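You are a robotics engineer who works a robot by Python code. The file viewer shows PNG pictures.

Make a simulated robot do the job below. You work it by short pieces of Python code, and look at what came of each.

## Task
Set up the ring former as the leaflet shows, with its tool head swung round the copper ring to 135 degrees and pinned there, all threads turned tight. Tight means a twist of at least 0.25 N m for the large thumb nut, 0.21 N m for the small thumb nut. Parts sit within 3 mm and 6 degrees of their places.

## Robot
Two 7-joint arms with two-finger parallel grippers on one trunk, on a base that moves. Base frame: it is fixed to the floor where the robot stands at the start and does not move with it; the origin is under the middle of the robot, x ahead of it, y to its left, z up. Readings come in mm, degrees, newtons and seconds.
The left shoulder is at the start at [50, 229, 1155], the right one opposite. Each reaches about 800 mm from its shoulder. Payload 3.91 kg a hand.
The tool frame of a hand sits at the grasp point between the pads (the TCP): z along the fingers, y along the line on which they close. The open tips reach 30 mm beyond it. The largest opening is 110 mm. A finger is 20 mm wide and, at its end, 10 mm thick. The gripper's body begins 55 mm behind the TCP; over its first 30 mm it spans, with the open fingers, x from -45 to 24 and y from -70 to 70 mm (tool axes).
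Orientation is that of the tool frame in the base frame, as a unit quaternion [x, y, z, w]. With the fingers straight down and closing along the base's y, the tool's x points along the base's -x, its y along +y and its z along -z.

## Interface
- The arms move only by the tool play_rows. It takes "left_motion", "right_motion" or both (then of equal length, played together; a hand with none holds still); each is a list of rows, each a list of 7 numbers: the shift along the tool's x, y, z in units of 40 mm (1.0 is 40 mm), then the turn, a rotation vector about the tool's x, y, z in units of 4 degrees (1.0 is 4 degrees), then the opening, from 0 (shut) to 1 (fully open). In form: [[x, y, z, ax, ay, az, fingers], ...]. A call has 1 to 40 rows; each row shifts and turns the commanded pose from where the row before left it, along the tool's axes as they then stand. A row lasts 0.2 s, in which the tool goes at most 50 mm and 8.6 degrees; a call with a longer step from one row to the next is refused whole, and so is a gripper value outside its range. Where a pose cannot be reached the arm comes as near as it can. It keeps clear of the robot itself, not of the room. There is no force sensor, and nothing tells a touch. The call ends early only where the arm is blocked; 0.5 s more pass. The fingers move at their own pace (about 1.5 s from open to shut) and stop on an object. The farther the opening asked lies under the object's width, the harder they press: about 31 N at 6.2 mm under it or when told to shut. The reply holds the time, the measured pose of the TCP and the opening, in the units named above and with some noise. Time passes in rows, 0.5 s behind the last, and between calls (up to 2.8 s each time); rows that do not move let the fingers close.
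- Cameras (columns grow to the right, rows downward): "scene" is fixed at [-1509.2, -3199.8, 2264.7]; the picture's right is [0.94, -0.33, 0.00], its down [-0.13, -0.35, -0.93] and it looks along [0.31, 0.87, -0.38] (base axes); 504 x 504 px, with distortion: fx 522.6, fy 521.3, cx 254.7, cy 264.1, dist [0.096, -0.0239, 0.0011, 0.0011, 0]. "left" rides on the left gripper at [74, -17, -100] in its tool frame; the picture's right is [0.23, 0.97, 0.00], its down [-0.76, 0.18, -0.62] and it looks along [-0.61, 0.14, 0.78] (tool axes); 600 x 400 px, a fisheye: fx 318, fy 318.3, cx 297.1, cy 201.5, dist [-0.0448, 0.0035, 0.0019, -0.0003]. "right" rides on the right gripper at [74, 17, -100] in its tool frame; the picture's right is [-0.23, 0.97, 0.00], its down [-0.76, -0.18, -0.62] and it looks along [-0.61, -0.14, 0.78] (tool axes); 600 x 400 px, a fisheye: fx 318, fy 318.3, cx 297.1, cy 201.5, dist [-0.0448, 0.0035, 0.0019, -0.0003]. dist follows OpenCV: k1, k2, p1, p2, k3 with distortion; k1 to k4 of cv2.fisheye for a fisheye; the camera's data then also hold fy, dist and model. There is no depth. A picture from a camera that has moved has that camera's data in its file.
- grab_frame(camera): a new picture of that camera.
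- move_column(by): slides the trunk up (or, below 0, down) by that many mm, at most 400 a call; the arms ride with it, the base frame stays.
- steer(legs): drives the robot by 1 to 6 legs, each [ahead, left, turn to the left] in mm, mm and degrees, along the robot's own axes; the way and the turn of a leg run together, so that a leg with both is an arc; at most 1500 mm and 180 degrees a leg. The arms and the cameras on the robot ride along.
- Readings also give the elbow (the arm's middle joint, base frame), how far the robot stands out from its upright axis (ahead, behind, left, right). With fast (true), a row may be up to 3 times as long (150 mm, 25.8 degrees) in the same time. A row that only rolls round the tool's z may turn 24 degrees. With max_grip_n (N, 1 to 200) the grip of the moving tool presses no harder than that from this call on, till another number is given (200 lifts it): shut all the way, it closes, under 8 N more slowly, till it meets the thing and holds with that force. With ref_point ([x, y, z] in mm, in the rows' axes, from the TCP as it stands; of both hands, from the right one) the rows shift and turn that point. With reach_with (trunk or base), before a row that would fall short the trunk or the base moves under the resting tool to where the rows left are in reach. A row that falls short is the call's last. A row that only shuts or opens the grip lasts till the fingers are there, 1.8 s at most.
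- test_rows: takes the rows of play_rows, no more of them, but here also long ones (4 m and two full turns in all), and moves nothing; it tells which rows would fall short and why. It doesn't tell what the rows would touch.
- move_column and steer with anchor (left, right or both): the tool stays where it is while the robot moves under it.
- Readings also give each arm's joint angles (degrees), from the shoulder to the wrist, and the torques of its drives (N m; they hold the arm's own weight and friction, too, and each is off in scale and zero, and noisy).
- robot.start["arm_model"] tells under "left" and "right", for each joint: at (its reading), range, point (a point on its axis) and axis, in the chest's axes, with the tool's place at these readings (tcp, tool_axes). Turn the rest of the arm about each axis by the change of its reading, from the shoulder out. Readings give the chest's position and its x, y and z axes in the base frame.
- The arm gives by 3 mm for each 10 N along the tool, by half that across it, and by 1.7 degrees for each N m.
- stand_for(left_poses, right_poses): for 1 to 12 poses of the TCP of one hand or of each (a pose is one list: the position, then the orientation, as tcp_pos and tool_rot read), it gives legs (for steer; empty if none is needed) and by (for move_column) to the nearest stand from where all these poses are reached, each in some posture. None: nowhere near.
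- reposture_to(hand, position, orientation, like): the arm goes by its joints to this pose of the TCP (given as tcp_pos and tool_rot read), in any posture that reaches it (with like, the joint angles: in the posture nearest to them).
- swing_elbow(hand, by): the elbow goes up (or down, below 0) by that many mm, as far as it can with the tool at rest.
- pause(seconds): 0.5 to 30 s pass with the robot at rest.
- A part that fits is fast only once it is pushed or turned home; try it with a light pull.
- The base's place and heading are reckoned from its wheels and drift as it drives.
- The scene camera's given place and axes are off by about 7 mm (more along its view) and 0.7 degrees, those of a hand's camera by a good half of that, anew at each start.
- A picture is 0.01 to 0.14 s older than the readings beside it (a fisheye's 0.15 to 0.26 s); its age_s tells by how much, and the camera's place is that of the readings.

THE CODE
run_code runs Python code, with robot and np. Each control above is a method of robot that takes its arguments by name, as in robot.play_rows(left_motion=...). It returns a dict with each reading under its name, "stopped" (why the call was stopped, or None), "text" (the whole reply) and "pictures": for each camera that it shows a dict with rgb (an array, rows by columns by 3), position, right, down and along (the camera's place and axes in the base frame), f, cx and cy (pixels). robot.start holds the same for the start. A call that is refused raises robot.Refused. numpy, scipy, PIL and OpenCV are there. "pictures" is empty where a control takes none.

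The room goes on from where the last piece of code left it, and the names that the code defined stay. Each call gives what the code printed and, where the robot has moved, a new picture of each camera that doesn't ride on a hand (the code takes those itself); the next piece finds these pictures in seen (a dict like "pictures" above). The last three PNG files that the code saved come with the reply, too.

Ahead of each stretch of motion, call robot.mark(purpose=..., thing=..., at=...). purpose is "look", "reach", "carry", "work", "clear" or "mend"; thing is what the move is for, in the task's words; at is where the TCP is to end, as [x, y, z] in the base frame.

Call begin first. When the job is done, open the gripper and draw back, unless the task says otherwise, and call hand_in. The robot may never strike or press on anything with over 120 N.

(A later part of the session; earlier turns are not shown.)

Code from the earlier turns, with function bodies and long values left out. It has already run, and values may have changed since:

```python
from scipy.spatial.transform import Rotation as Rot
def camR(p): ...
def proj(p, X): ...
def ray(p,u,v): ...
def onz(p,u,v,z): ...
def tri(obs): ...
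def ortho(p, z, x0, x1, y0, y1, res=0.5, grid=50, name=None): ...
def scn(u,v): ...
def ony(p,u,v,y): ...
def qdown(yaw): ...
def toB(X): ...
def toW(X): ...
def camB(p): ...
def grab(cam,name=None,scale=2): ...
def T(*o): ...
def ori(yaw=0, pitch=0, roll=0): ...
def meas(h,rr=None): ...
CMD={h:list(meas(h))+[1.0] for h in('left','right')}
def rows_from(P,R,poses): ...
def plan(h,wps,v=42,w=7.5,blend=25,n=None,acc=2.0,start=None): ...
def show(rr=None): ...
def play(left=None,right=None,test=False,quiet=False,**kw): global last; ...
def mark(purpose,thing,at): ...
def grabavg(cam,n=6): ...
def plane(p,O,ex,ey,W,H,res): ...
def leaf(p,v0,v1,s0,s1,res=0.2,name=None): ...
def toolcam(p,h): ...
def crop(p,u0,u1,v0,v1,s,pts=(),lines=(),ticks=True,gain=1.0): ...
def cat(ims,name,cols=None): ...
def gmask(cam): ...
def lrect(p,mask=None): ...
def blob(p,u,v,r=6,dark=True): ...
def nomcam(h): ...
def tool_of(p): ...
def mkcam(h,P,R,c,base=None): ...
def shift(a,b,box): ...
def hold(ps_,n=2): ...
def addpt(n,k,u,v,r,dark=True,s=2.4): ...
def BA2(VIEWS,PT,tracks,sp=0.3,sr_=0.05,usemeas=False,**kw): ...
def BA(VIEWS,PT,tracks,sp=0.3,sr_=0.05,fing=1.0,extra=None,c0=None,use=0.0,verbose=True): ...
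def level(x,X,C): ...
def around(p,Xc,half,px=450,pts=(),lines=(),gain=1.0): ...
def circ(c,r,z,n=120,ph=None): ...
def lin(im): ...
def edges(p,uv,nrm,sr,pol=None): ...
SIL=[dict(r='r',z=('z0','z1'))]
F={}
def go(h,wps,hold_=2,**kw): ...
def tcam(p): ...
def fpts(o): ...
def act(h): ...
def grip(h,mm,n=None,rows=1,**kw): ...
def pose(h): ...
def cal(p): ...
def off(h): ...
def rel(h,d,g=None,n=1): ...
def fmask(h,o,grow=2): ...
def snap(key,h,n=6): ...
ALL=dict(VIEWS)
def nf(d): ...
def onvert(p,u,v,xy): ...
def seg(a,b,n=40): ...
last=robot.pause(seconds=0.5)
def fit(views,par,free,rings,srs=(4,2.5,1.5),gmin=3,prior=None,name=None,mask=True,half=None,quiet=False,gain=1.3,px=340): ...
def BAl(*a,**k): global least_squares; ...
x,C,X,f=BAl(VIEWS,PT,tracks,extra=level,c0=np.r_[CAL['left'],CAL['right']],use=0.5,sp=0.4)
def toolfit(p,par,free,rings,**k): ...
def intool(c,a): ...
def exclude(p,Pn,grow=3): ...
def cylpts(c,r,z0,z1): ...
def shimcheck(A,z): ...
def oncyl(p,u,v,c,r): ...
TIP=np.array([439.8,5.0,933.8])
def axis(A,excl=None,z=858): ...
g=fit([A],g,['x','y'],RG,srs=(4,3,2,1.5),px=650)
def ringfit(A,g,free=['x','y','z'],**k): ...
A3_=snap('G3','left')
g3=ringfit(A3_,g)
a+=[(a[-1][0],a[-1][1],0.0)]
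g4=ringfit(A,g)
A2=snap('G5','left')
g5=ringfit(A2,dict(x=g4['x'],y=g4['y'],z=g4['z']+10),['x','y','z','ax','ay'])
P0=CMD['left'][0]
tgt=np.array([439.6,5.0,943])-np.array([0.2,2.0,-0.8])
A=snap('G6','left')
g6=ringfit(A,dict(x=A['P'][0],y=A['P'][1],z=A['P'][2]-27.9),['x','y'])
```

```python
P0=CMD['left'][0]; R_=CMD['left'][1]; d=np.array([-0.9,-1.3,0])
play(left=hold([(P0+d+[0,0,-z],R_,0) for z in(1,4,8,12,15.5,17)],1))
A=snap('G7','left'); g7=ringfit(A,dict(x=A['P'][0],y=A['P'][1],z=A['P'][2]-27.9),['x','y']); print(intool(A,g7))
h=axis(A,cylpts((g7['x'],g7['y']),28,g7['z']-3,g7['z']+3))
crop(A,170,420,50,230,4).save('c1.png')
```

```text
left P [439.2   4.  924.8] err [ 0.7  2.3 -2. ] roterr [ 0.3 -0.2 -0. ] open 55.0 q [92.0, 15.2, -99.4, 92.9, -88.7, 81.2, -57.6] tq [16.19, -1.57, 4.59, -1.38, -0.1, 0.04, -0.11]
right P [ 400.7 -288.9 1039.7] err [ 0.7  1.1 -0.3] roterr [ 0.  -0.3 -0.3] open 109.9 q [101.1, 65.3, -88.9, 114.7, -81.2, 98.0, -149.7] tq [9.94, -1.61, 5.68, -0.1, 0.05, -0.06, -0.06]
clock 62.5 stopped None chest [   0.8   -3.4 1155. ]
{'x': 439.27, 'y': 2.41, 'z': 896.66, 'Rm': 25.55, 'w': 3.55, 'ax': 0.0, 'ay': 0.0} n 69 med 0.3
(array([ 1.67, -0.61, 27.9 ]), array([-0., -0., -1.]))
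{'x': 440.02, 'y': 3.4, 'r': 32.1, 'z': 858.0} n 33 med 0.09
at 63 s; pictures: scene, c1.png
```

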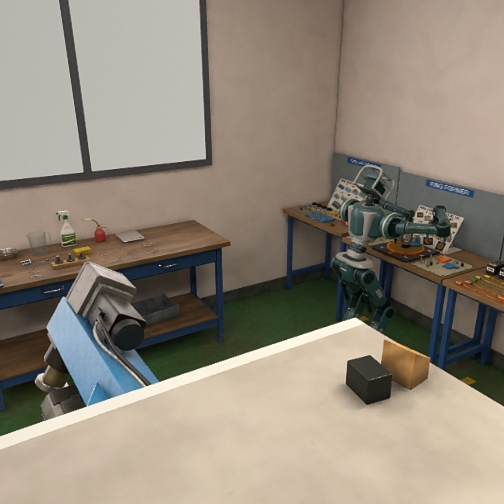

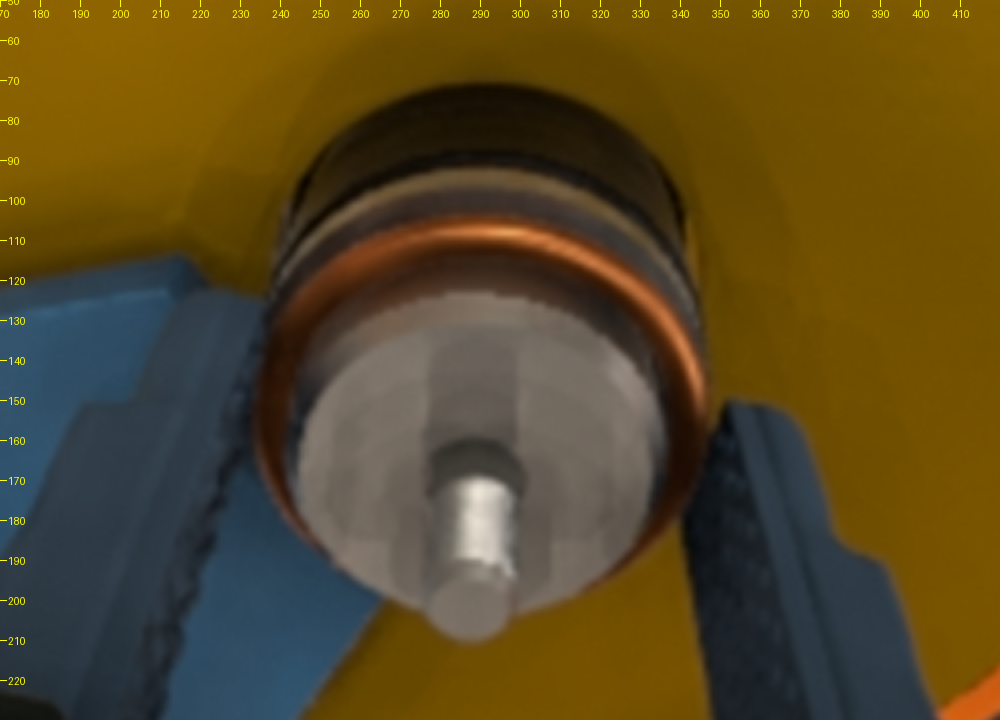

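```python
a=rel('left',[0,0,-1.5]); a+=[(a[-1][0],a[-1][1],66/110)]
play(left=a)
A=snap('G8','left')
P0=CMD['left'][0]
mark('clear','copper ring',P0+[0,0,48])
a=plan('left',[(P0+[0,0,52],None,68),([440,120,985],None,70),([440,425,940],None,70),([440,433.5,895],None,70)],blend=22)
mark('reach','clamp disc',[440.3,435.2,862])
play(left=hold(a))
A2=snap('K1','left'); print(A2['P'])
c7=cal(ALL['L7'])
F['clamp']=fit([C['L6'],C['L1'],C['L0'],C['L7'],A2],F['clamp'],['x','y','r','z0','z1'],SIL)
k=fit([A2],F['clamp'],['x','y'],SIL,px=650)
cat([crop(A,200,380,50,230,3.6)]+k['ims'],'c1.png')
```

```text
left P [438.    4.3 924.1] err [-0.5  2.6 -1.2] roterr [ 0.3 -0.2 -0. ] open 66.0 q [91.8, 15.3, -99.5, 93.1, -88.9, 81.0, -57.4] tq [17.24, -0.03, 4.77, -1.59, -0.1, 0.14, -0.1]
right P [ 400.7 -288.8 1039.7] err [ 0.7  1.2 -0.3] roterr [ 0.  -0.3 -0.3] open 109.9 q [101.1, 65.3, -88.9, 114.7, -81.2, 98.0, -149.7] tq [10.24, -1.67, 5.79, -0.57, 0.01, -0.04, -0.02]
clock 63.2 stopped None chest [   0.7   -3.3 1155. ]
left P [440.9 435.6 893.4] err [ 0.9  2.1 -1.6] roterr [ 0.1 -0.2 -0.2] open 69.2 q [89.1, 73.2, -102.0, 93.0, -91.1, 77.0, -115.1] tq [11.39, -0.25, 5.12, -1.17, -0.13, 0.01, -0.19]
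right P [ 400.6 -288.9 1039.6] err [ 0.6  1.1 -0.4] roterr [ 0.  -0.3 -0.3] open 109.9 q [100.8, 65.3, -89.1, 114.8, -81.5, 97.7, -149.8] tq [10.1, -1.32, 6.01, -0.44, 0.04, -0.05, -0.06]
clock 66.7 stopped None chest [  -0.3   -3.1 1157.1]
[440.79 436.28 893.85]
{'x': 439.32, 'y': 434.21, 'r': 26.7, 'z0': 837.81, 'z1': 844.33} n 418 med 0.21
{'x': 439.08, 'y': 434.59, 'r': 26.7, 'z0': 837.81, 'z1': 844.33} n 92 med 0.3
at 67 s; pictures: scene, c1.png
```

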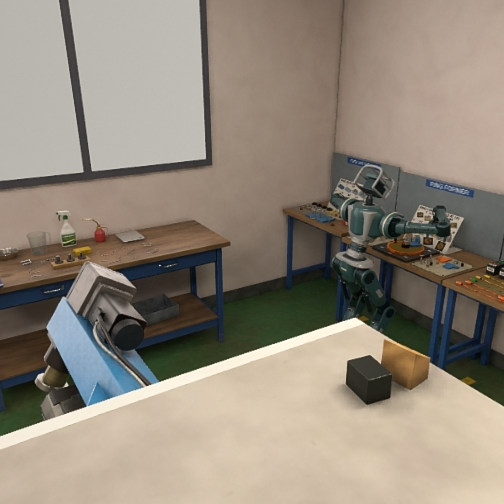

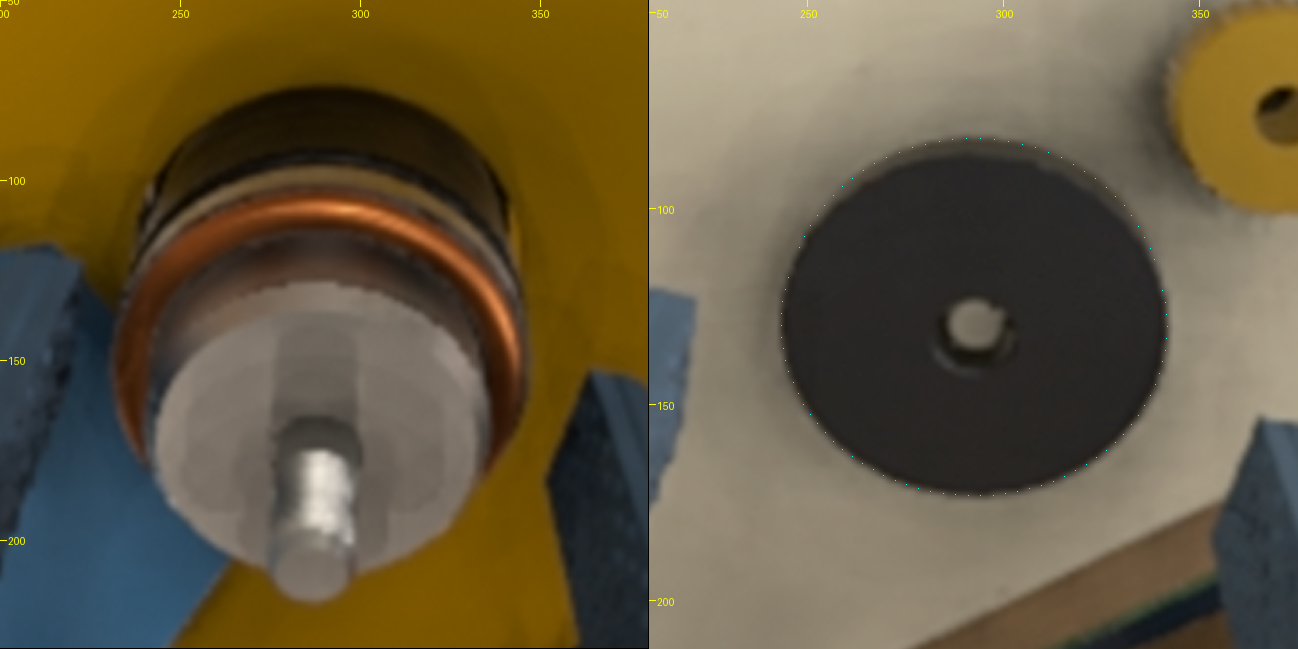

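```python
P0=CMD['left'][0]
go('left',[(P0+[-1.7,-1.9,-31],None,64)],v=14,hold_=1,quiet=True)
A=snap('K2','left'); k=fit([A],F['clamp'],['x','y'],SIL); d=np.array([k['x'],k['y'],0])-A['P']*[1,1,0]; print(A['P'],d)
d=d*(np.linalg.norm(d)>0.8)
a=(rel('left',d) if d.any() else []); P=CMD['left'][0]+d; a+=[(P,CMD['left'][1],0.0)]
play(left=a,quiet=True); print(last['left_opening'])
A=snap('K3','left')
mark('carry','clamp disc',[439.6,5,935])
go('left',[(CMD['left'][0]+[0,0,15],None)],v=8,acc=1,hold_=1)
A2=snap('K4','left')
r_=last['left_opening']/2
for c in(A,A2):
    k=fit([c],dict(x=c['P'][0],y=c['P'][1],z=c['P'][2]-18.5,r=r_,t=6.3,ax=0,ay=0),['x','y','z','t'],[dict(r='r',z=('z-t','z'))]); print(intool(c,k))
cat([crop(A,200,380,70,250,3.6),crop(A2,200,380,70,250,3.6)],'c1.png')
```

```text
{'x': 439.45, 'y': 433.88, 'r': 26.7, 'z0': 837.81, 'z1': 844.33} n 85 med 0.34
[439.18 432.96 863.59] [0.27 0.92 0.  ]
54.3
left P [439.5 434.1 879.4] err [0.9 1.6 0.4] roterr [ 0.2 -0.2 -0.2] open 54.3 q [86.8, 72.8, -102.0, 93.0, -92.0, 74.9, -114.6] tq [12.29, -0.19, 4.89, -1.38, 0.03, 0.11, -0.09]
right P [ 400.6 -288.8 1039.8] err [ 0.6  1.2 -0.2] roterr [ 0.  -0.3 -0.3] open 109.9 q [100.8, 65.3, -89.0, 114.8, -81.5, 97.7, -149.8] tq [10.09, -1.53, 5.98, -0.43, 0.06, -0.02, -0.07]
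clock 70.2 stopped None chest [  -0.3   -3.  1157. ]
{'x': 440.32, 'y': 435.41, 'z': 843.14, 'r': 27.15, 't': 6.57, 'ax': 0.0, 'ay': 0.0} n 65 med 0.09
(array([-0.71,  0.06, 19.86]), array([-0.,  0., -1.]))
{'x': 440.19, 'y': 434.93, 'z': 859.65, 'r': 27.15, 't': 6.47, 'ax': 0.0, 'ay': 0.0} n 65 med 0.1
(array([-0.64,  0.05, 19.74]), array([-0.01, -0.  , -1.  ]))
at 70 s; pictures: scene, c1.png
```

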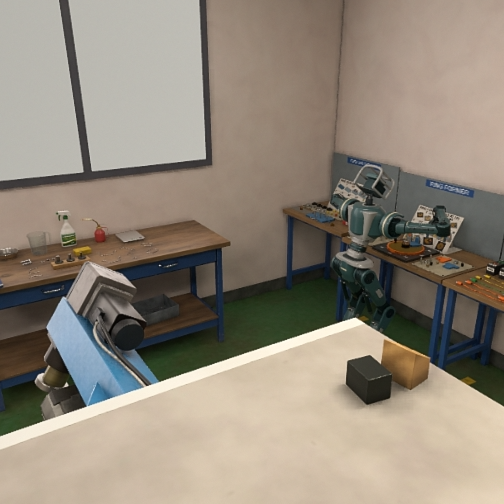

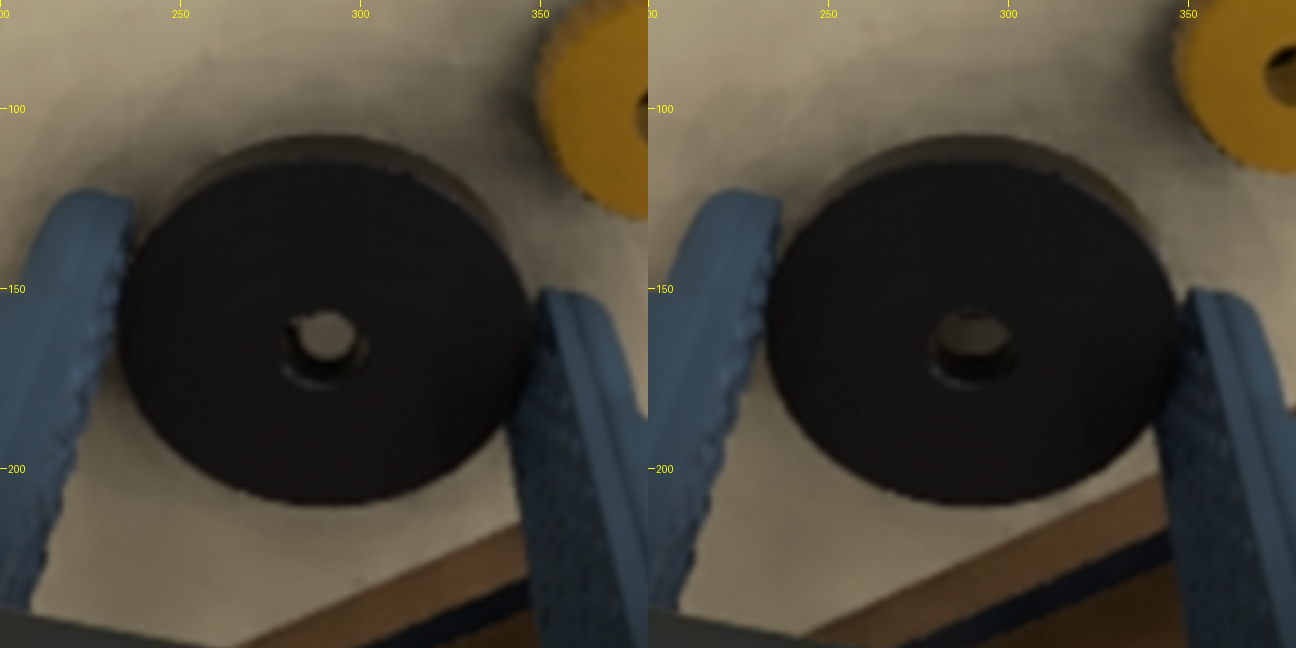

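```python
ih=np.array([-0.2,0,25.3]); Rt=ori(45)
tgt=TIP+[0,0,4]-Rt@ih-np.array([0.4,2.0,-1.3])
P0=CMD['left'][0]
go('left',[(P0+[0,-15,70],None),([440,120,990],None),(tgt+[0,8,14],None),(tgt,None)],v=38,blend=25)
def clampchk(key):
    A=snap(key,'left')
    k=fit([A],dict(x=A['P'][0],y=A['P'][1],z=A['P'][2]-19,r=27,t=6.4,ax=0,ay=0),['x','y'],[dict(r='r',z=('z-t','z'))]); print(intool(A,k))
    h=axis(A,cylpts((k['x'],k['y']),27,k['z']-6.5,k['z']))
    print('offset',k['x']-h['x'],k['y']-h['y'])
    crop(A,170,420,20,230,3.5,gain=1.3).save('c1.png'); return A,k,h
A,k,h=clampchk('K5')
```

```text
left P [439.2   3.7 964.5] err [-0.1  0.8  0.1] roterr [ 0.1 -0.2 -0. ] open 54.3 q [95.2, 15.8, -96.9, 93.6, -85.5, 84.2, -57.8] tq [16.37, -0.96, 4.74, -1.91, -0.13, -0.09, 0.06]
right P [ 400.7 -288.8 1039.7] err [ 0.7  1.2 -0.3] roterr [ 0.  -0.3 -0.3] open 109.9 q [101.6, 65.3, -90.0, 114.8, -81.3, 97.4, -149.8] tq [10.2, -1.16, 5.9, -0.31, 0.03, -0.03, -0.07]
clock 74.1 stopped None chest [  -0.1   -3.  1156.9]
{'x': 438.93, 'y': 4.29, 'z': 945.09, 'r': 27.0, 't': 6.4, 'ax': 0.0, 'ay': 0.0} n 66 med 0.1
(array([-0.16, -0.05, 19.  ]), array([-0., -0., -1.]))
{'x': 438.96, 'y': 3.77, 'r': 32.1, 'z': 858.0} n 34 med 0.1
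offset -0.02390747377785374 0.5181728531532714
at 74 s; pictures: scene, c1.png
```

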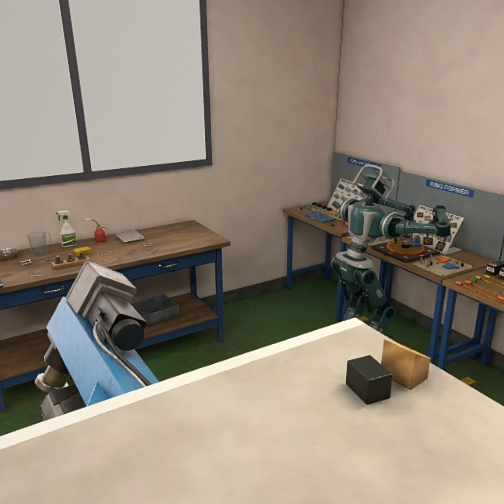

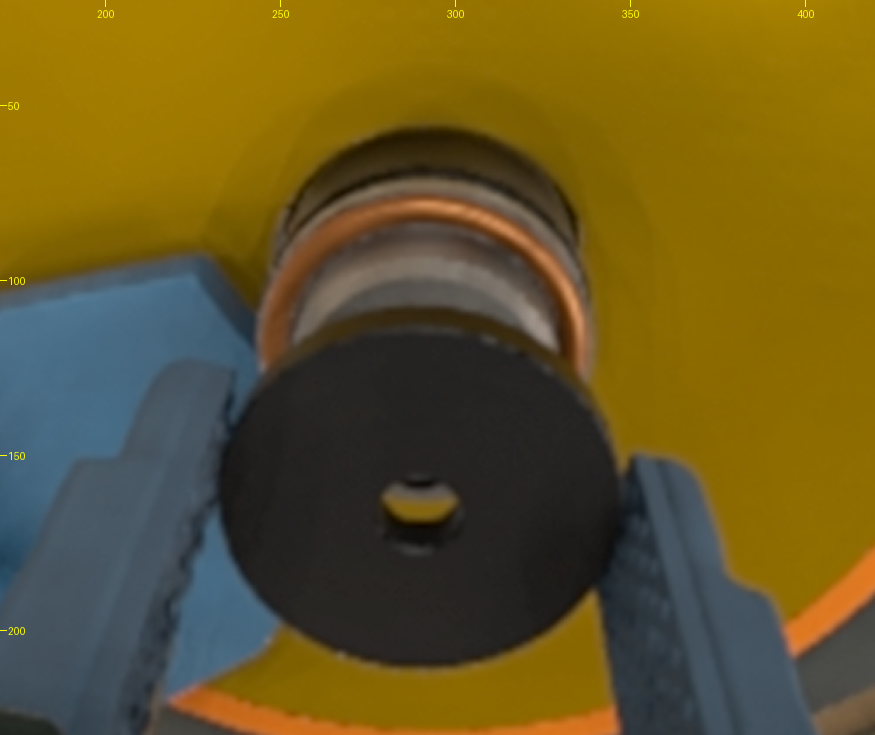

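```python
P0=CMD['left'][0]; R_=CMD['left'][1]; d=np.array([0,-0.6,0])
play(left=hold([(P0+d+[0,0,-z],R_,0) for z in(2,5,9,13)],1))
A,k,h=clampchk('K6')
```

```text
left P [438.1   3.6 951.7] err [-1.1  1.3  0.3] roterr [ 0.1 -0.2 -0. ] open 54.3 q [94.0, 15.6, -97.8, 93.4, -86.7, 83.1, -57.7] tq [16.57, -0.22, 5.35, -1.58, 0.1, -0.05, -0.1]
right P [ 400.7 -288.8 1039.6] err [ 0.7  1.2 -0.4] roterr [ 0.  -0.3 -0.3] open 109.9 q [101.6, 65.3, -90.0, 114.8, -81.3, 97.4, -149.8] tq [9.88, -1.51, 6.0, -0.31, 0.04, -0.08, -0.07]
clock 75.2 stopped None chest [  -0.1   -3.  1156.9]
{'x': 438.39, 'y': 4.17, 'z': 932.05, 'r': 27.0, 't': 6.4, 'ax': 0.0, 'ay': 0.0} n 62 med 0.15
(array([-0.19, -0.07, 19.  ]), array([-0., -0., -1.]))
{'x': 438.04, 'y': 3.77, 'r': 32.1, 'z': 858.0} n 33 med 0.08
offset 0.35246775543595277 0.3921212491449042
at 75 s; pictures: scene, c1.png
```

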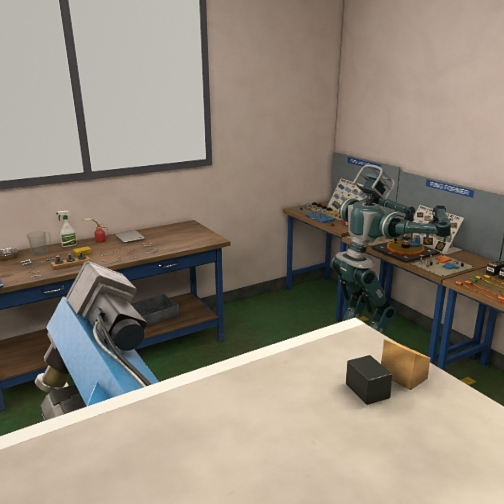

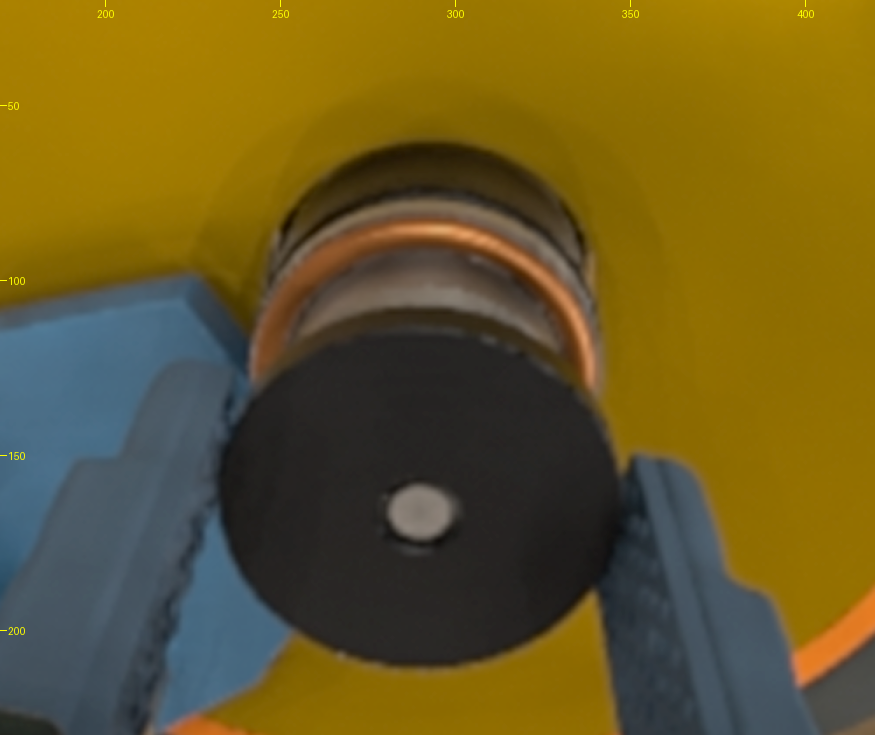

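```python
P0=CMD['left'][0]
go('left',[(P0+[0,-0.2,-16.5],None)],v=7,acc=1,hold_=1)
A=snap('K7','left')
grip('left',66,quiet=True)
A1_=snap('K8','left')
k=fit([A1_],dict(x=439,y=4.3,z=916.5,r=27,t=6.4,ax=0,ay=0),['x','y','z'],[dict(r='r',z='z',side='far'),dict(r='r',z='z',side='near',sr=2)],gmin=1)
P0=CMD['left'][0]
mark('clear','clamp disc',P0+[0,0,42])
a=plan('left',[(P0+[0,0,42],ori(50),66),([470,130,988],ori(95),60),([527,340,935],ori(150),56),([526.5,352,892],ori(160),54)],blend=22,w=8)
t=play(left=a,test=True)
mark('reach','large thumb nut',[527,353.5,860])
play(left=hold(a))
A2=snap('N1','left'); print(A2['P'])
F['green']=fit([C['L6'],C['L1'],C['L0'],A2],F['green'],['x','y','r','z0','z1'],SIL)
k=fit([A2],F['green'],['x','y'],SIL,px=650)
cat([crop(A1_,200,380,70,250,3.6,gain=1.3)]+k['ims'],'c1.png')
```

```text
left P [439.2   4.2 937.8] err [-0.1  2.1  2.9] roterr [ 0.1 -0.3 -0. ] open 54.3 q [92.6, 15.4, -98.7, 93.1, -88.1, 82.0, -57.7] tq [13.55, -1.73, 3.55, -1.52, -0.27, -0.32, -0.09]
right P [ 400.3 -288.7 1040. ] err [ 0.3  1.3 -0. ] roterr [ 0.  -0.5 -0.3] open 109.9 q [101.6, 65.3, -90.0, 114.8, -81.3, 97.4, -149.8] tq [9.8, -1.47, 5.99, -0.31, -0.03, -0.11, -0.05]
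clock 76.3 stopped None chest [  -0.7   -3.  1157.1]
{'x': 438.94, 'y': 4.26, 'z': 916.65, 'r': 27.0, 't': 6.4, 'ax': 0.0, 'ay': 0.0} n 80 med 0.14
17 rows; every row is in reach
left P [527.8 357.4 890.8] err [ 1.3  5.4 -1.2] roterr [ 0.3  0.2 -0. ] open 54.7 q [91.0, 52.3, -105.4, 77.6, -86.4, 76.1, 4.8] tq [15.96, -1.07, 5.15, -1.41, -0.11, 0.03, -0.14]
right P [ 400.7 -288.8 1039.6] err [ 0.7  1.2 -0.4] roterr [ 0.  -0.3 -0.3] open 109.9 q [101.9, 65.3, -89.9, 114.7, -81.0, 97.7, -149.8] tq [9.9, -1.17, 5.84, -0.25, 0.07, 0.02, -0.06]
clock 80.9 stopped None chest [  -0.2   -1.4 1155.1]
[527.4  356.79 890.61]
{'x': 526.8, 'y': 353.37, 'r': 18.91, 'z0': 832.9, 'z1': 840.23} n 358 med 0.26
{'x': 526.98, 'y': 353.97, 'r': 18.91, 'z0': 832.9, 'z1': 840.23} n 85 med 0.23
at 81 s; pictures: scene, c1.png
```

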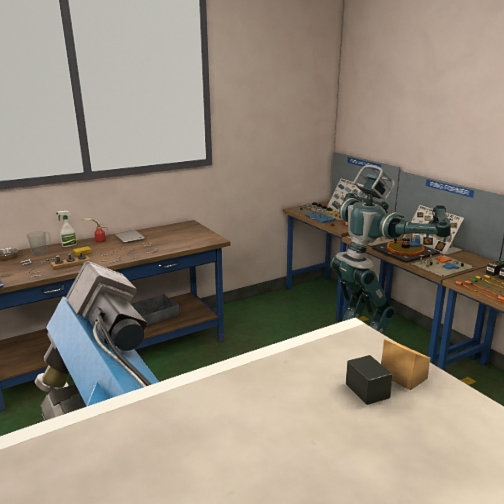

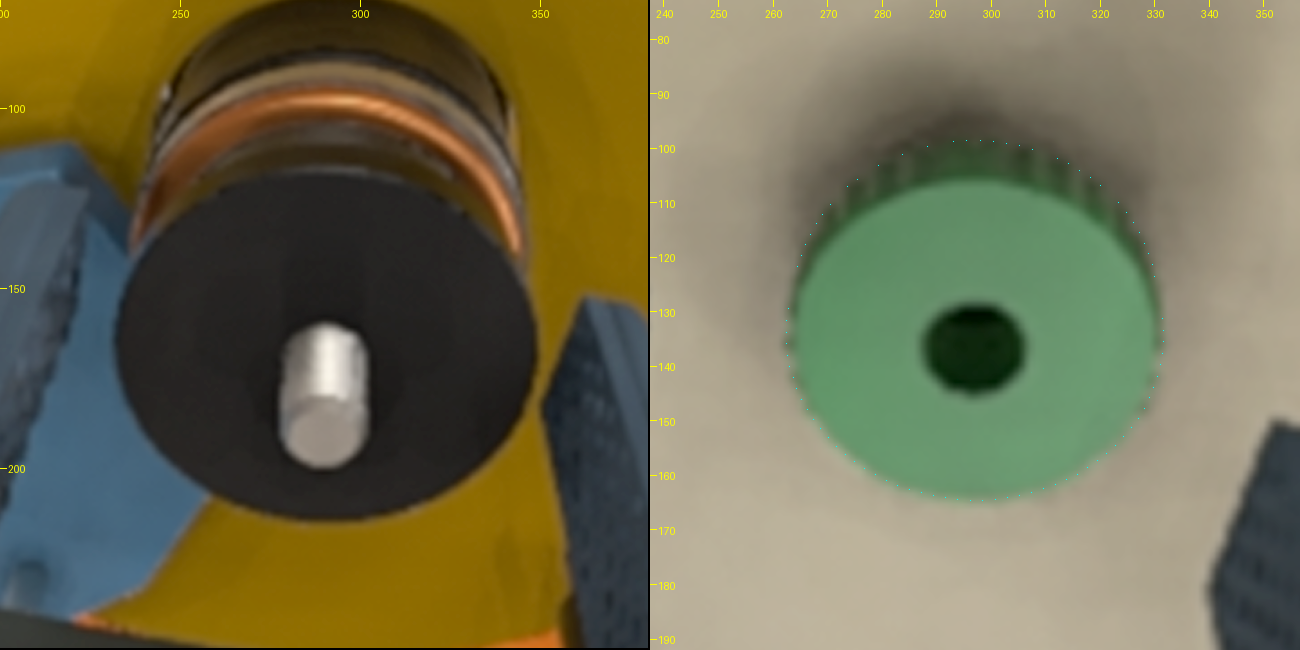

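```python
NT=[dict(r='r',z='z',side='far'),dict(r='r',z='z',side='near',pol=[-1,-1,-1],sr=2.5),dict(r='rh',z='z',pol=[1,1,1],sr=2.5)]
n0=fit([C['L6'],C['L1'],A2],dict(x=527,y=353.6,z=841,r=18.3,rh=5.2),['x','y','z','r','rh'],NT)
n1=fit([A2],n0,['x','y'],NT)
d=np.array([n1['x'],n1['y'],861.2])-A2['P']; print(d)
go('left',[(CMD['left'][0]+d,None,48)],v=13,hold_=1)
A=snap('N2','left'); n2=fit([A],n0,['x','y'],NT,px=650,name='c1.png'); n2.update(ax=0,ay=0); print(A['P'],intool(A,n2))
n3=fit([A,A2],n0,['x','y','z','r','rh'],NT)
```

```text
{'x': 526.8, 'y': 353.85, 'z': 841.51, 'r': 18.09, 'rh': 5.05} n 512 med 0.25
{'x': 526.77, 'y': 354.05, 'z': 841.51, 'r': 18.09, 'rh': 5.05} n 174 med 0.14
[ -0.63  -2.74 -29.41]
left P [525.9 351.7 863.7] err [0.1 2.5 1.1] roterr [ 0.3  0.2 -0.1] open 48.2 q [87.7, 51.2, -105.8, 76.8, -87.4, 72.9, 5.3] tq [16.3, -0.77, 4.69, -1.63, -0.09, 0.24, -0.09]
right P [ 400.6 -288.9 1039.7] err [ 0.6  1.1 -0.3] roterr [ 0.  -0.3 -0.3] open 109.9 q [101.9, 65.3, -89.9, 114.7, -81.0, 97.7, -149.8] tq [10.05, -1.71, 5.93, -0.32, -0.01, -0.11, -0.08]
clock 82.6 stopped None chest [  -0.3   -1.4 1155. ]
{'x': 525.61, 'y': 353.66, 'z': 841.51, 'r': 18.09, 'rh': 5.05} n 171 med 0.4
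[526.07 351.48 862.72] (array([-1.12, -1.84, 21.22]), array([-0., -0., -1.]))
{'x': 530.63, 'y': 352.86, 'z': 849.59, 'r': 17.19, 'rh': 4.9} n 348 med 0.25
at 83 s; pictures: scene, c1.png
```

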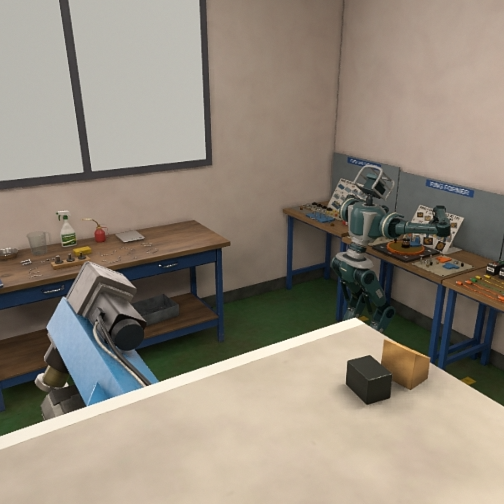

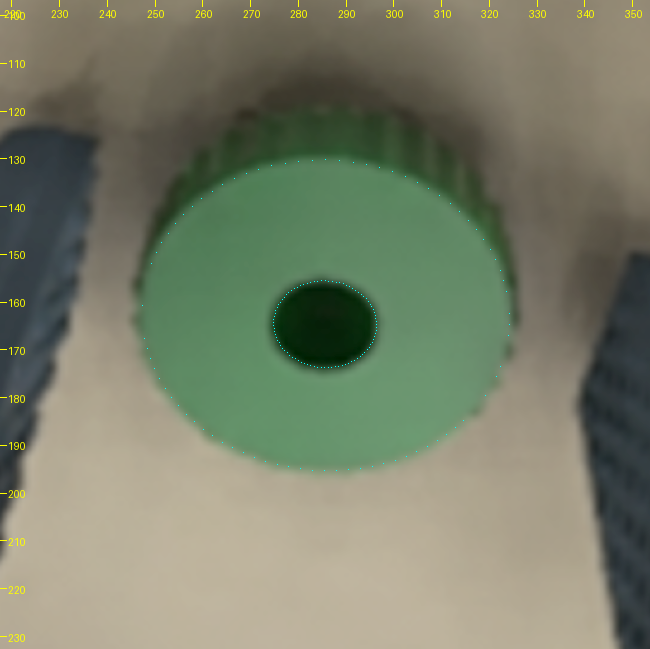

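```python
for V in (A2,A):
    n2=fit([V],dict(x=526,y=353.6,z=842,r=18.1,rh=5.05,ax=0,ay=0),['x','y','z','rh'],NT); print(intool(V,n2))
ih,_=intool(A,n2)
d=A['R']@np.array([ih[0],ih[1],0])*0.8+[0,0,-0.5]; print(d)
a=rel('left',d); a+=[(a[-1][0],a[-1][1],0.0)]
play(left=a)
mark('carry','large thumb nut',[439.3,4.5,965])
go('left',[(CMD['left'][0]+[0,0,15],None)],v=8,acc=1,hold_=1,quiet=True)
A=snap('N3','left'); print(last['left_opening'])
def nutfit(A,zt,r,rh,free=('x','y','z'),**k):
    n=fit([A],dict(x=A['P'][0],y=A['P'][1],z=A['P'][2]-zt,r=r,rh=rh,ax=0,ay=0),list(free),NT,**k); print(intool(A,n)); return n
n=nutfit(A,19.5,18.1,5.05,('x','y','z','rh'),name='c1.png',px=650)
```

```text
{'x': 526.8, 'y': 354.05, 'z': 841.56, 'r': 18.1, 'rh': 5.12, 'ax': 0.0, 'ay': 0.0} n 177 med 0.1
(array([ 0.56,  2.98, 49.04]), array([-0., -0., -1.]))
{'x': 526.64, 'y': 353.59, 'z': 843.24, 'r': 18.1, 'rh': 5.17, 'ax': 0.0, 'ay': 0.0} n 177 med 0.1
(array([-0.14, -2.14, 19.49]), array([-0., -0., -1.]))
[ 0.48  1.64 -0.5 ]
left P [526.  352.6 861.8] err [-0.3  1.7 -0.3] roterr [ 0.3  0.2 -0.1] open 36.1 q [87.7, 51.2, -105.7, 76.5, -87.4, 72.9, 5.1] tq [15.67, -0.23, 4.65, -1.53, -0.08, 0.05, -0.08]
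right P [ 400.7 -288.8 1039.7] err [ 0.7  1.2 -0.3] roterr [ 0.  -0.3 -0.3] open 109.9 q [101.9, 65.3, -89.9, 114.7, -81.0, 97.7, -149.8] tq [10.02, -1.67, 6.08, -0.24, 0.0, -0.05, -0.04]
clock 83.5 stopped None chest [  -0.2   -1.5 1155. ]
36.1
{'x': 525.58, 'y': 351.32, 'z': 857.12, 'r': 18.1, 'rh': 5.19, 'ax': 0.0, 'ay': 0.0} n 144 med 0.09
(array([-0.32, -0.  , 19.63]), array([-0.01, -0.  , -1.  ]))
at 85 s; pictures: scene, c1.png
```

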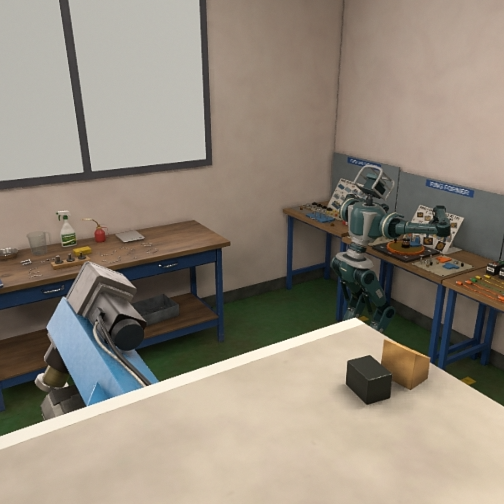

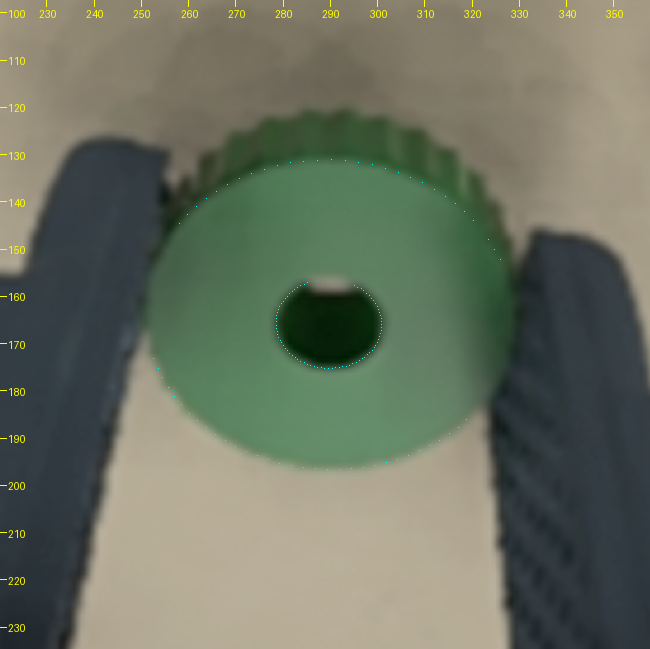

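```python
n=fit([A],dict(x=n['x'],y=n['y'],z=n['z'],r=18.1,t=14),['t'],[dict(r='r',z='z-t',side='near')],srs=(3,2))
Rt=ori(265); tgt=np.array([439.4,4.6,970.3])-np.array([0.4,2.0,-1.0])
P0=CMD['left'][0]
a=plan('left',[(P0+[-5,-15,70],ori(175)),([460,120,995],ori(225)),(tgt+[0,8,14],ori(260)),(tgt,Rt)],v=38,w=8,blend=25)
t=play(left=a,test=True)
play(left=hold(a))
def nutchk(key,zt=19.0,r=18,rh=5.15,t=14):
    A=snap(key,'left'); n=nutfit(A,zt,r,rh,('x','y','z'))
    h=axis(A,cylpts((n['x'],n['y']),r,n['z']-t,n['z']))
    k=fit([exclude(A,cylpts((n['x'],n['y']),r,n['z']-t,n['z']))],dict(x=439.3,y=4.4,z=916.6,r=27),['x','y'],[dict(r='r',z='z',sr=2.5)],gmin=1.5)
    print('offset',np.round([n['x']-h['x'],n['y']-h['y']],2),np.round([n['x']-k['x'],n['y']-k['y']],2))
    crop(A,170,420,20,230,3.5,gain=1.3).save('c1.png'); return A,n,h
A,n,h=nutchk('N4')
```

```text
{'x': 525.58, 'y': 351.32, 'z': 857.12, 'r': 18.1, 't': 11.33} n 32 med 0.39
16 rows; every row is in reach
left P [438.8   4.7 969.7] err [-0.2  2.1 -1.6] roterr [ 0.1  0.2 -0. ] open 36.1 q [101.2, 15.0, -102.4, 93.3, -79.4, 80.3, 161.3] tq [17.59, 0.57, 4.19, -2.24, -0.08, 0.14, -0.17]
right P [ 400.7 -288.8 1039.7] err [ 0.7  1.2 -0.3] roterr [ 0.  -0.3 -0.3] open 109.9 q [102.1, 65.2, -89.8, 114.6, -80.9, 97.9, -149.8] tq [10.11, -1.05, 5.97, -0.16, 0.05, -0.05, -0.08]
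clock 88.3 stopped None chest [  -0.2   -3.3 1153.2]
{'x': 439.14, 'y': 4.41, 'z': 950.37, 'r': 18.0, 'rh': 5.15, 'ax': 0.0, 'ay': 0.0} n 137 med 0.13
(array([-0.21, -0.04, 19.52]), array([ 0.  , -0.01, -1.  ]))
{'x': 438.93, 'y': 4.75, 'r': 32.1, 'z': 858.0} n 33 med 0.16
{'x': 439.34, 'y': 3.49, 'z': 916.6, 'r': 27.0} n 42 med 0.12
offset [ 0.22 -0.33] [-0.2   0.92]
at 88 s; pictures: scene, c1.png
```

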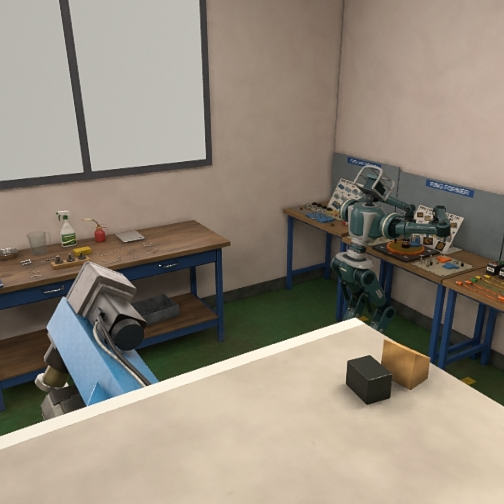

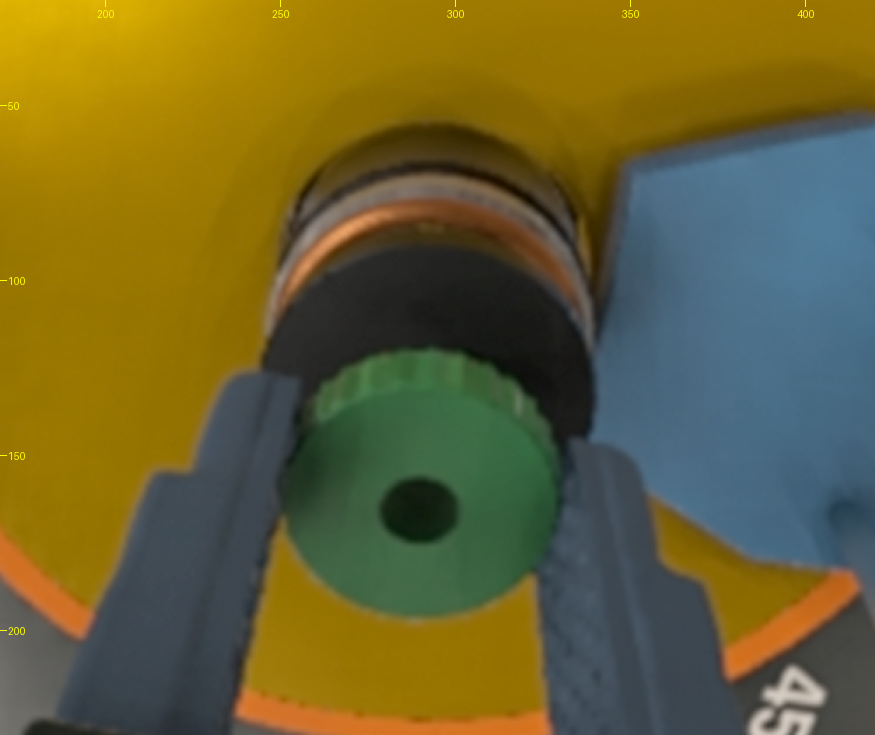

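```python
mark('work','large thumb nut',[439.3,4.5,950])
P0=CMD['left'][0]; R_=CMD['left'][1]; d=np.array([0,-0.2,0])
play(left=hold([(P0+d+[0,0,-z],R_,0) for z in(2,4.5,7,9)],1))
A,n,h=nutchk('N5'); print(A['P'])
```

```text
left P [439.1   5.2 961.1] err [ 0.1  2.8 -1.2] roterr [ 0.1  0.2 -0.1] open 36.1 q [100.3, 14.9, -103.0, 93.2, -80.3, 79.4, 161.3] tq [15.78, -0.51, 4.8, -2.43, -0.13, -0.03, -0.07]
right P [ 400.7 -288.9 1039.7] err [ 0.7  1.1 -0.3] roterr [ 0.  -0.3 -0.3] open 109.9 q [102.0, 65.2, -89.8, 114.6, -80.9, 97.9, -149.8] tq [10.18, -1.52, 6.21, -0.18, 0.01, -0.04, -0.08]
clock 89.4 stopped None chest [  -0.2   -3.3 1153.2]
{'x': 439.43, 'y': 4.16, 'z': 941.33, 'r': 18.0, 'rh': 5.15, 'ax': 0.0, 'ay': 0.0} n 138 med 0.15
(array([-0.26,  0.03, 19.58]), array([ 0., -0., -1.]))
{'x': 439.21, 'y': 5.0, 'r': 32.1, 'z': 858.0} n 32 med 0.12
{'x': 439.41, 'y': 3.64, 'z': 916.6, 'r': 27.0} n 39 med 0.24
offset [ 0.22 -0.84] [0.02 0.53]
[439.47   4.41 960.91]
at 89 s; pictures: scene, c1.png
```

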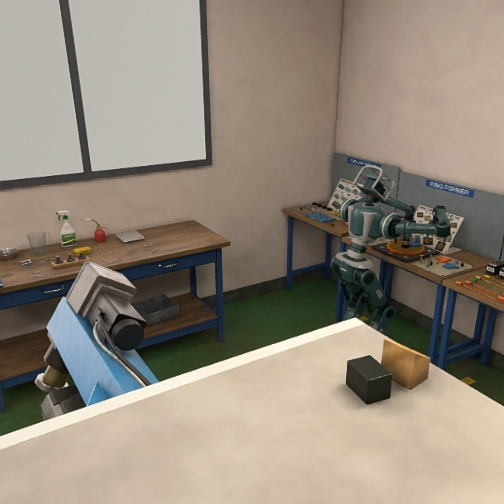

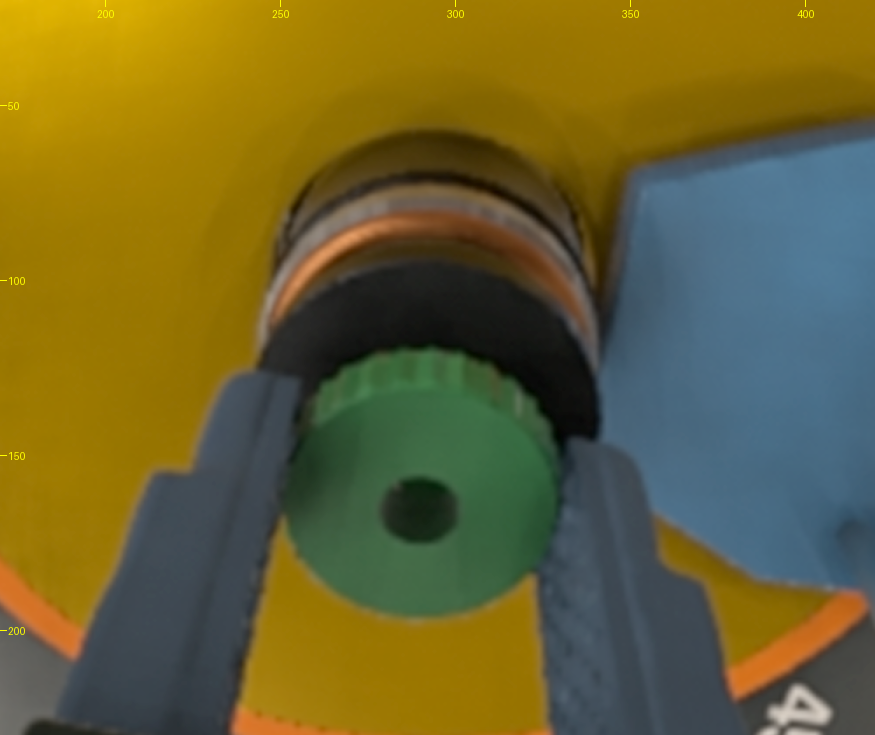

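```python
play(left=hold(rel('left',[0,0,-3],n=2),1))
A,n,h=nutchk('N6'); print(A['P'])
```

```text
left P [440.    4.4 960. ] err [1.  2.  0.7] roterr [ 0.1  0.1 -0.1] open 36.1 q [100.2, 14.9, -103.1, 93.1, -80.4, 79.3, 161.3] tq [14.44, -1.61, 3.57, -1.39, 0.0, -0.17, -0.14]
right P [ 400.4 -288.8 1039.9] err [ 0.4  1.2 -0.1] roterr [ 0.  -0.3 -0.3] open 109.9 q [102.0, 65.2, -89.8, 114.6, -80.9, 97.9, -149.8] tq [9.69, -1.67, 5.8, -0.46, 0.02, -0.1, -0.07]
clock 90.1 stopped None chest [  -0.6   -3.2 1153.3]
{'x': 439.63, 'y': 4.75, 'z': 940.81, 'r': 18.0, 'rh': 5.15, 'ax': 0.0, 'ay': 0.0} n 137 med 0.19
(array([ 0.05,  0.01, 19.33]), array([ 0., -0., -1.]))
{'x': 439.26, 'y': 5.12, 'r': 32.1, 'z': 858.0} n 32 med 0.1
{'x': 439.69, 'y': 3.26, 'z': 916.6, 'r': 27.0} n 37 med 0.17
offset [ 0.37 -0.37] [-0.06  1.49]
[439.64   4.65 960.14]
at 90 s; pictures: scene, c1.png
```

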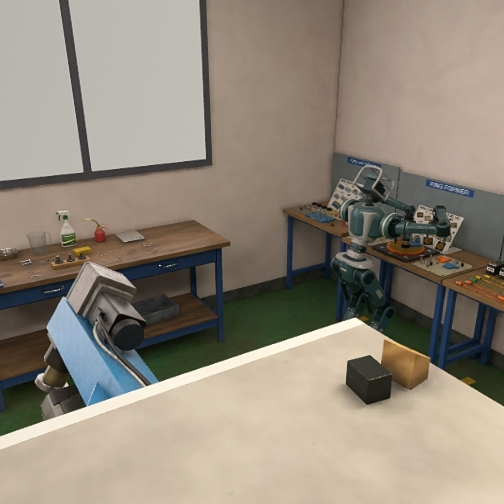

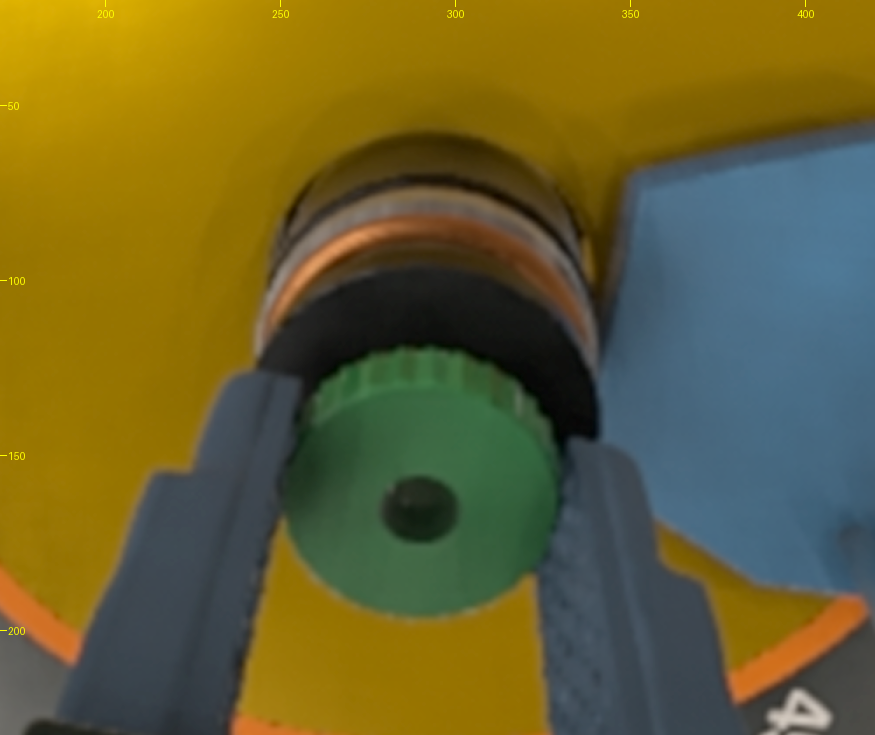

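```python
def roll(h,deg,step=22,g=None,start=None,ease=True):
    P,R,g0=start or CMD[h]; g=g0 if g is None else g/110
    n=max(1,int(np.ceil(abs(deg)/step+(1 if ease and abs(deg)>step else 0)))); w=np.ones(n)
    if ease and n>2: w[0]=w[-1]=0.5
    ang=np.cumsum(w)/w.sum()*deg
    return [(P,R@Rot.from_euler('z',a_,degrees=True).as_matrix(),g) for a_ in ang]
play(left=hold(roll('left',320),1))
A,n,h=nutchk('N7'); print(A['P']); print([l for l in last['text'].split('\n') if 'allow' in l])
```

```text
left P [439.1   4.4 958.9] err [ 0.1  2.  -0.4] roterr [-0.1  0.1 -0.1] open 36.1 q [92.1, 16.1, -94.0, 93.5, -88.3, 86.4, -157.7] tq [15.22, -2.72, 4.87, -0.87, 0.23, -0.23, -0.16]
right P [ 400.7 -288.6 1039.8] err [ 0.7  1.4 -0.2] roterr [ 0.  -0.3 -0.3] open 109.9 q [101.6, 65.3, -90.0, 114.8, -81.3, 97.4, -149.8] tq [10.13, -1.95, 5.76, -0.21, 0.05, -0.01, -0.04]
clock 93.7 stopped None chest [   0.3   -3.1 1158.2]
{'x': 439.83, 'y': 4.9, 'z': 939.11, 'r': 18.0, 'rh': 5.15, 'ax': 0.0, 'ay': 0.0} n 126 med 0.19
(array([-0.18,  0.04, 19.57]), array([ 0.,  0., -1.]))
{'x': 439.19, 'y': 5.44, 'r': 32.1, 'z': 858.0} n 33 med 0.12
{'x': 440.36, 'y': 4.0, 'z': 916.6, 'r': 27.0} n 38 med 0.39
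offset [ 0.64 -0.55] [-0.53  0.89]
[439.7    5.   958.67]
["left joints allow a turn about the tool's z of: [10.0, -330.0]"]
at 94 s; pictures: scene, c1.png
```

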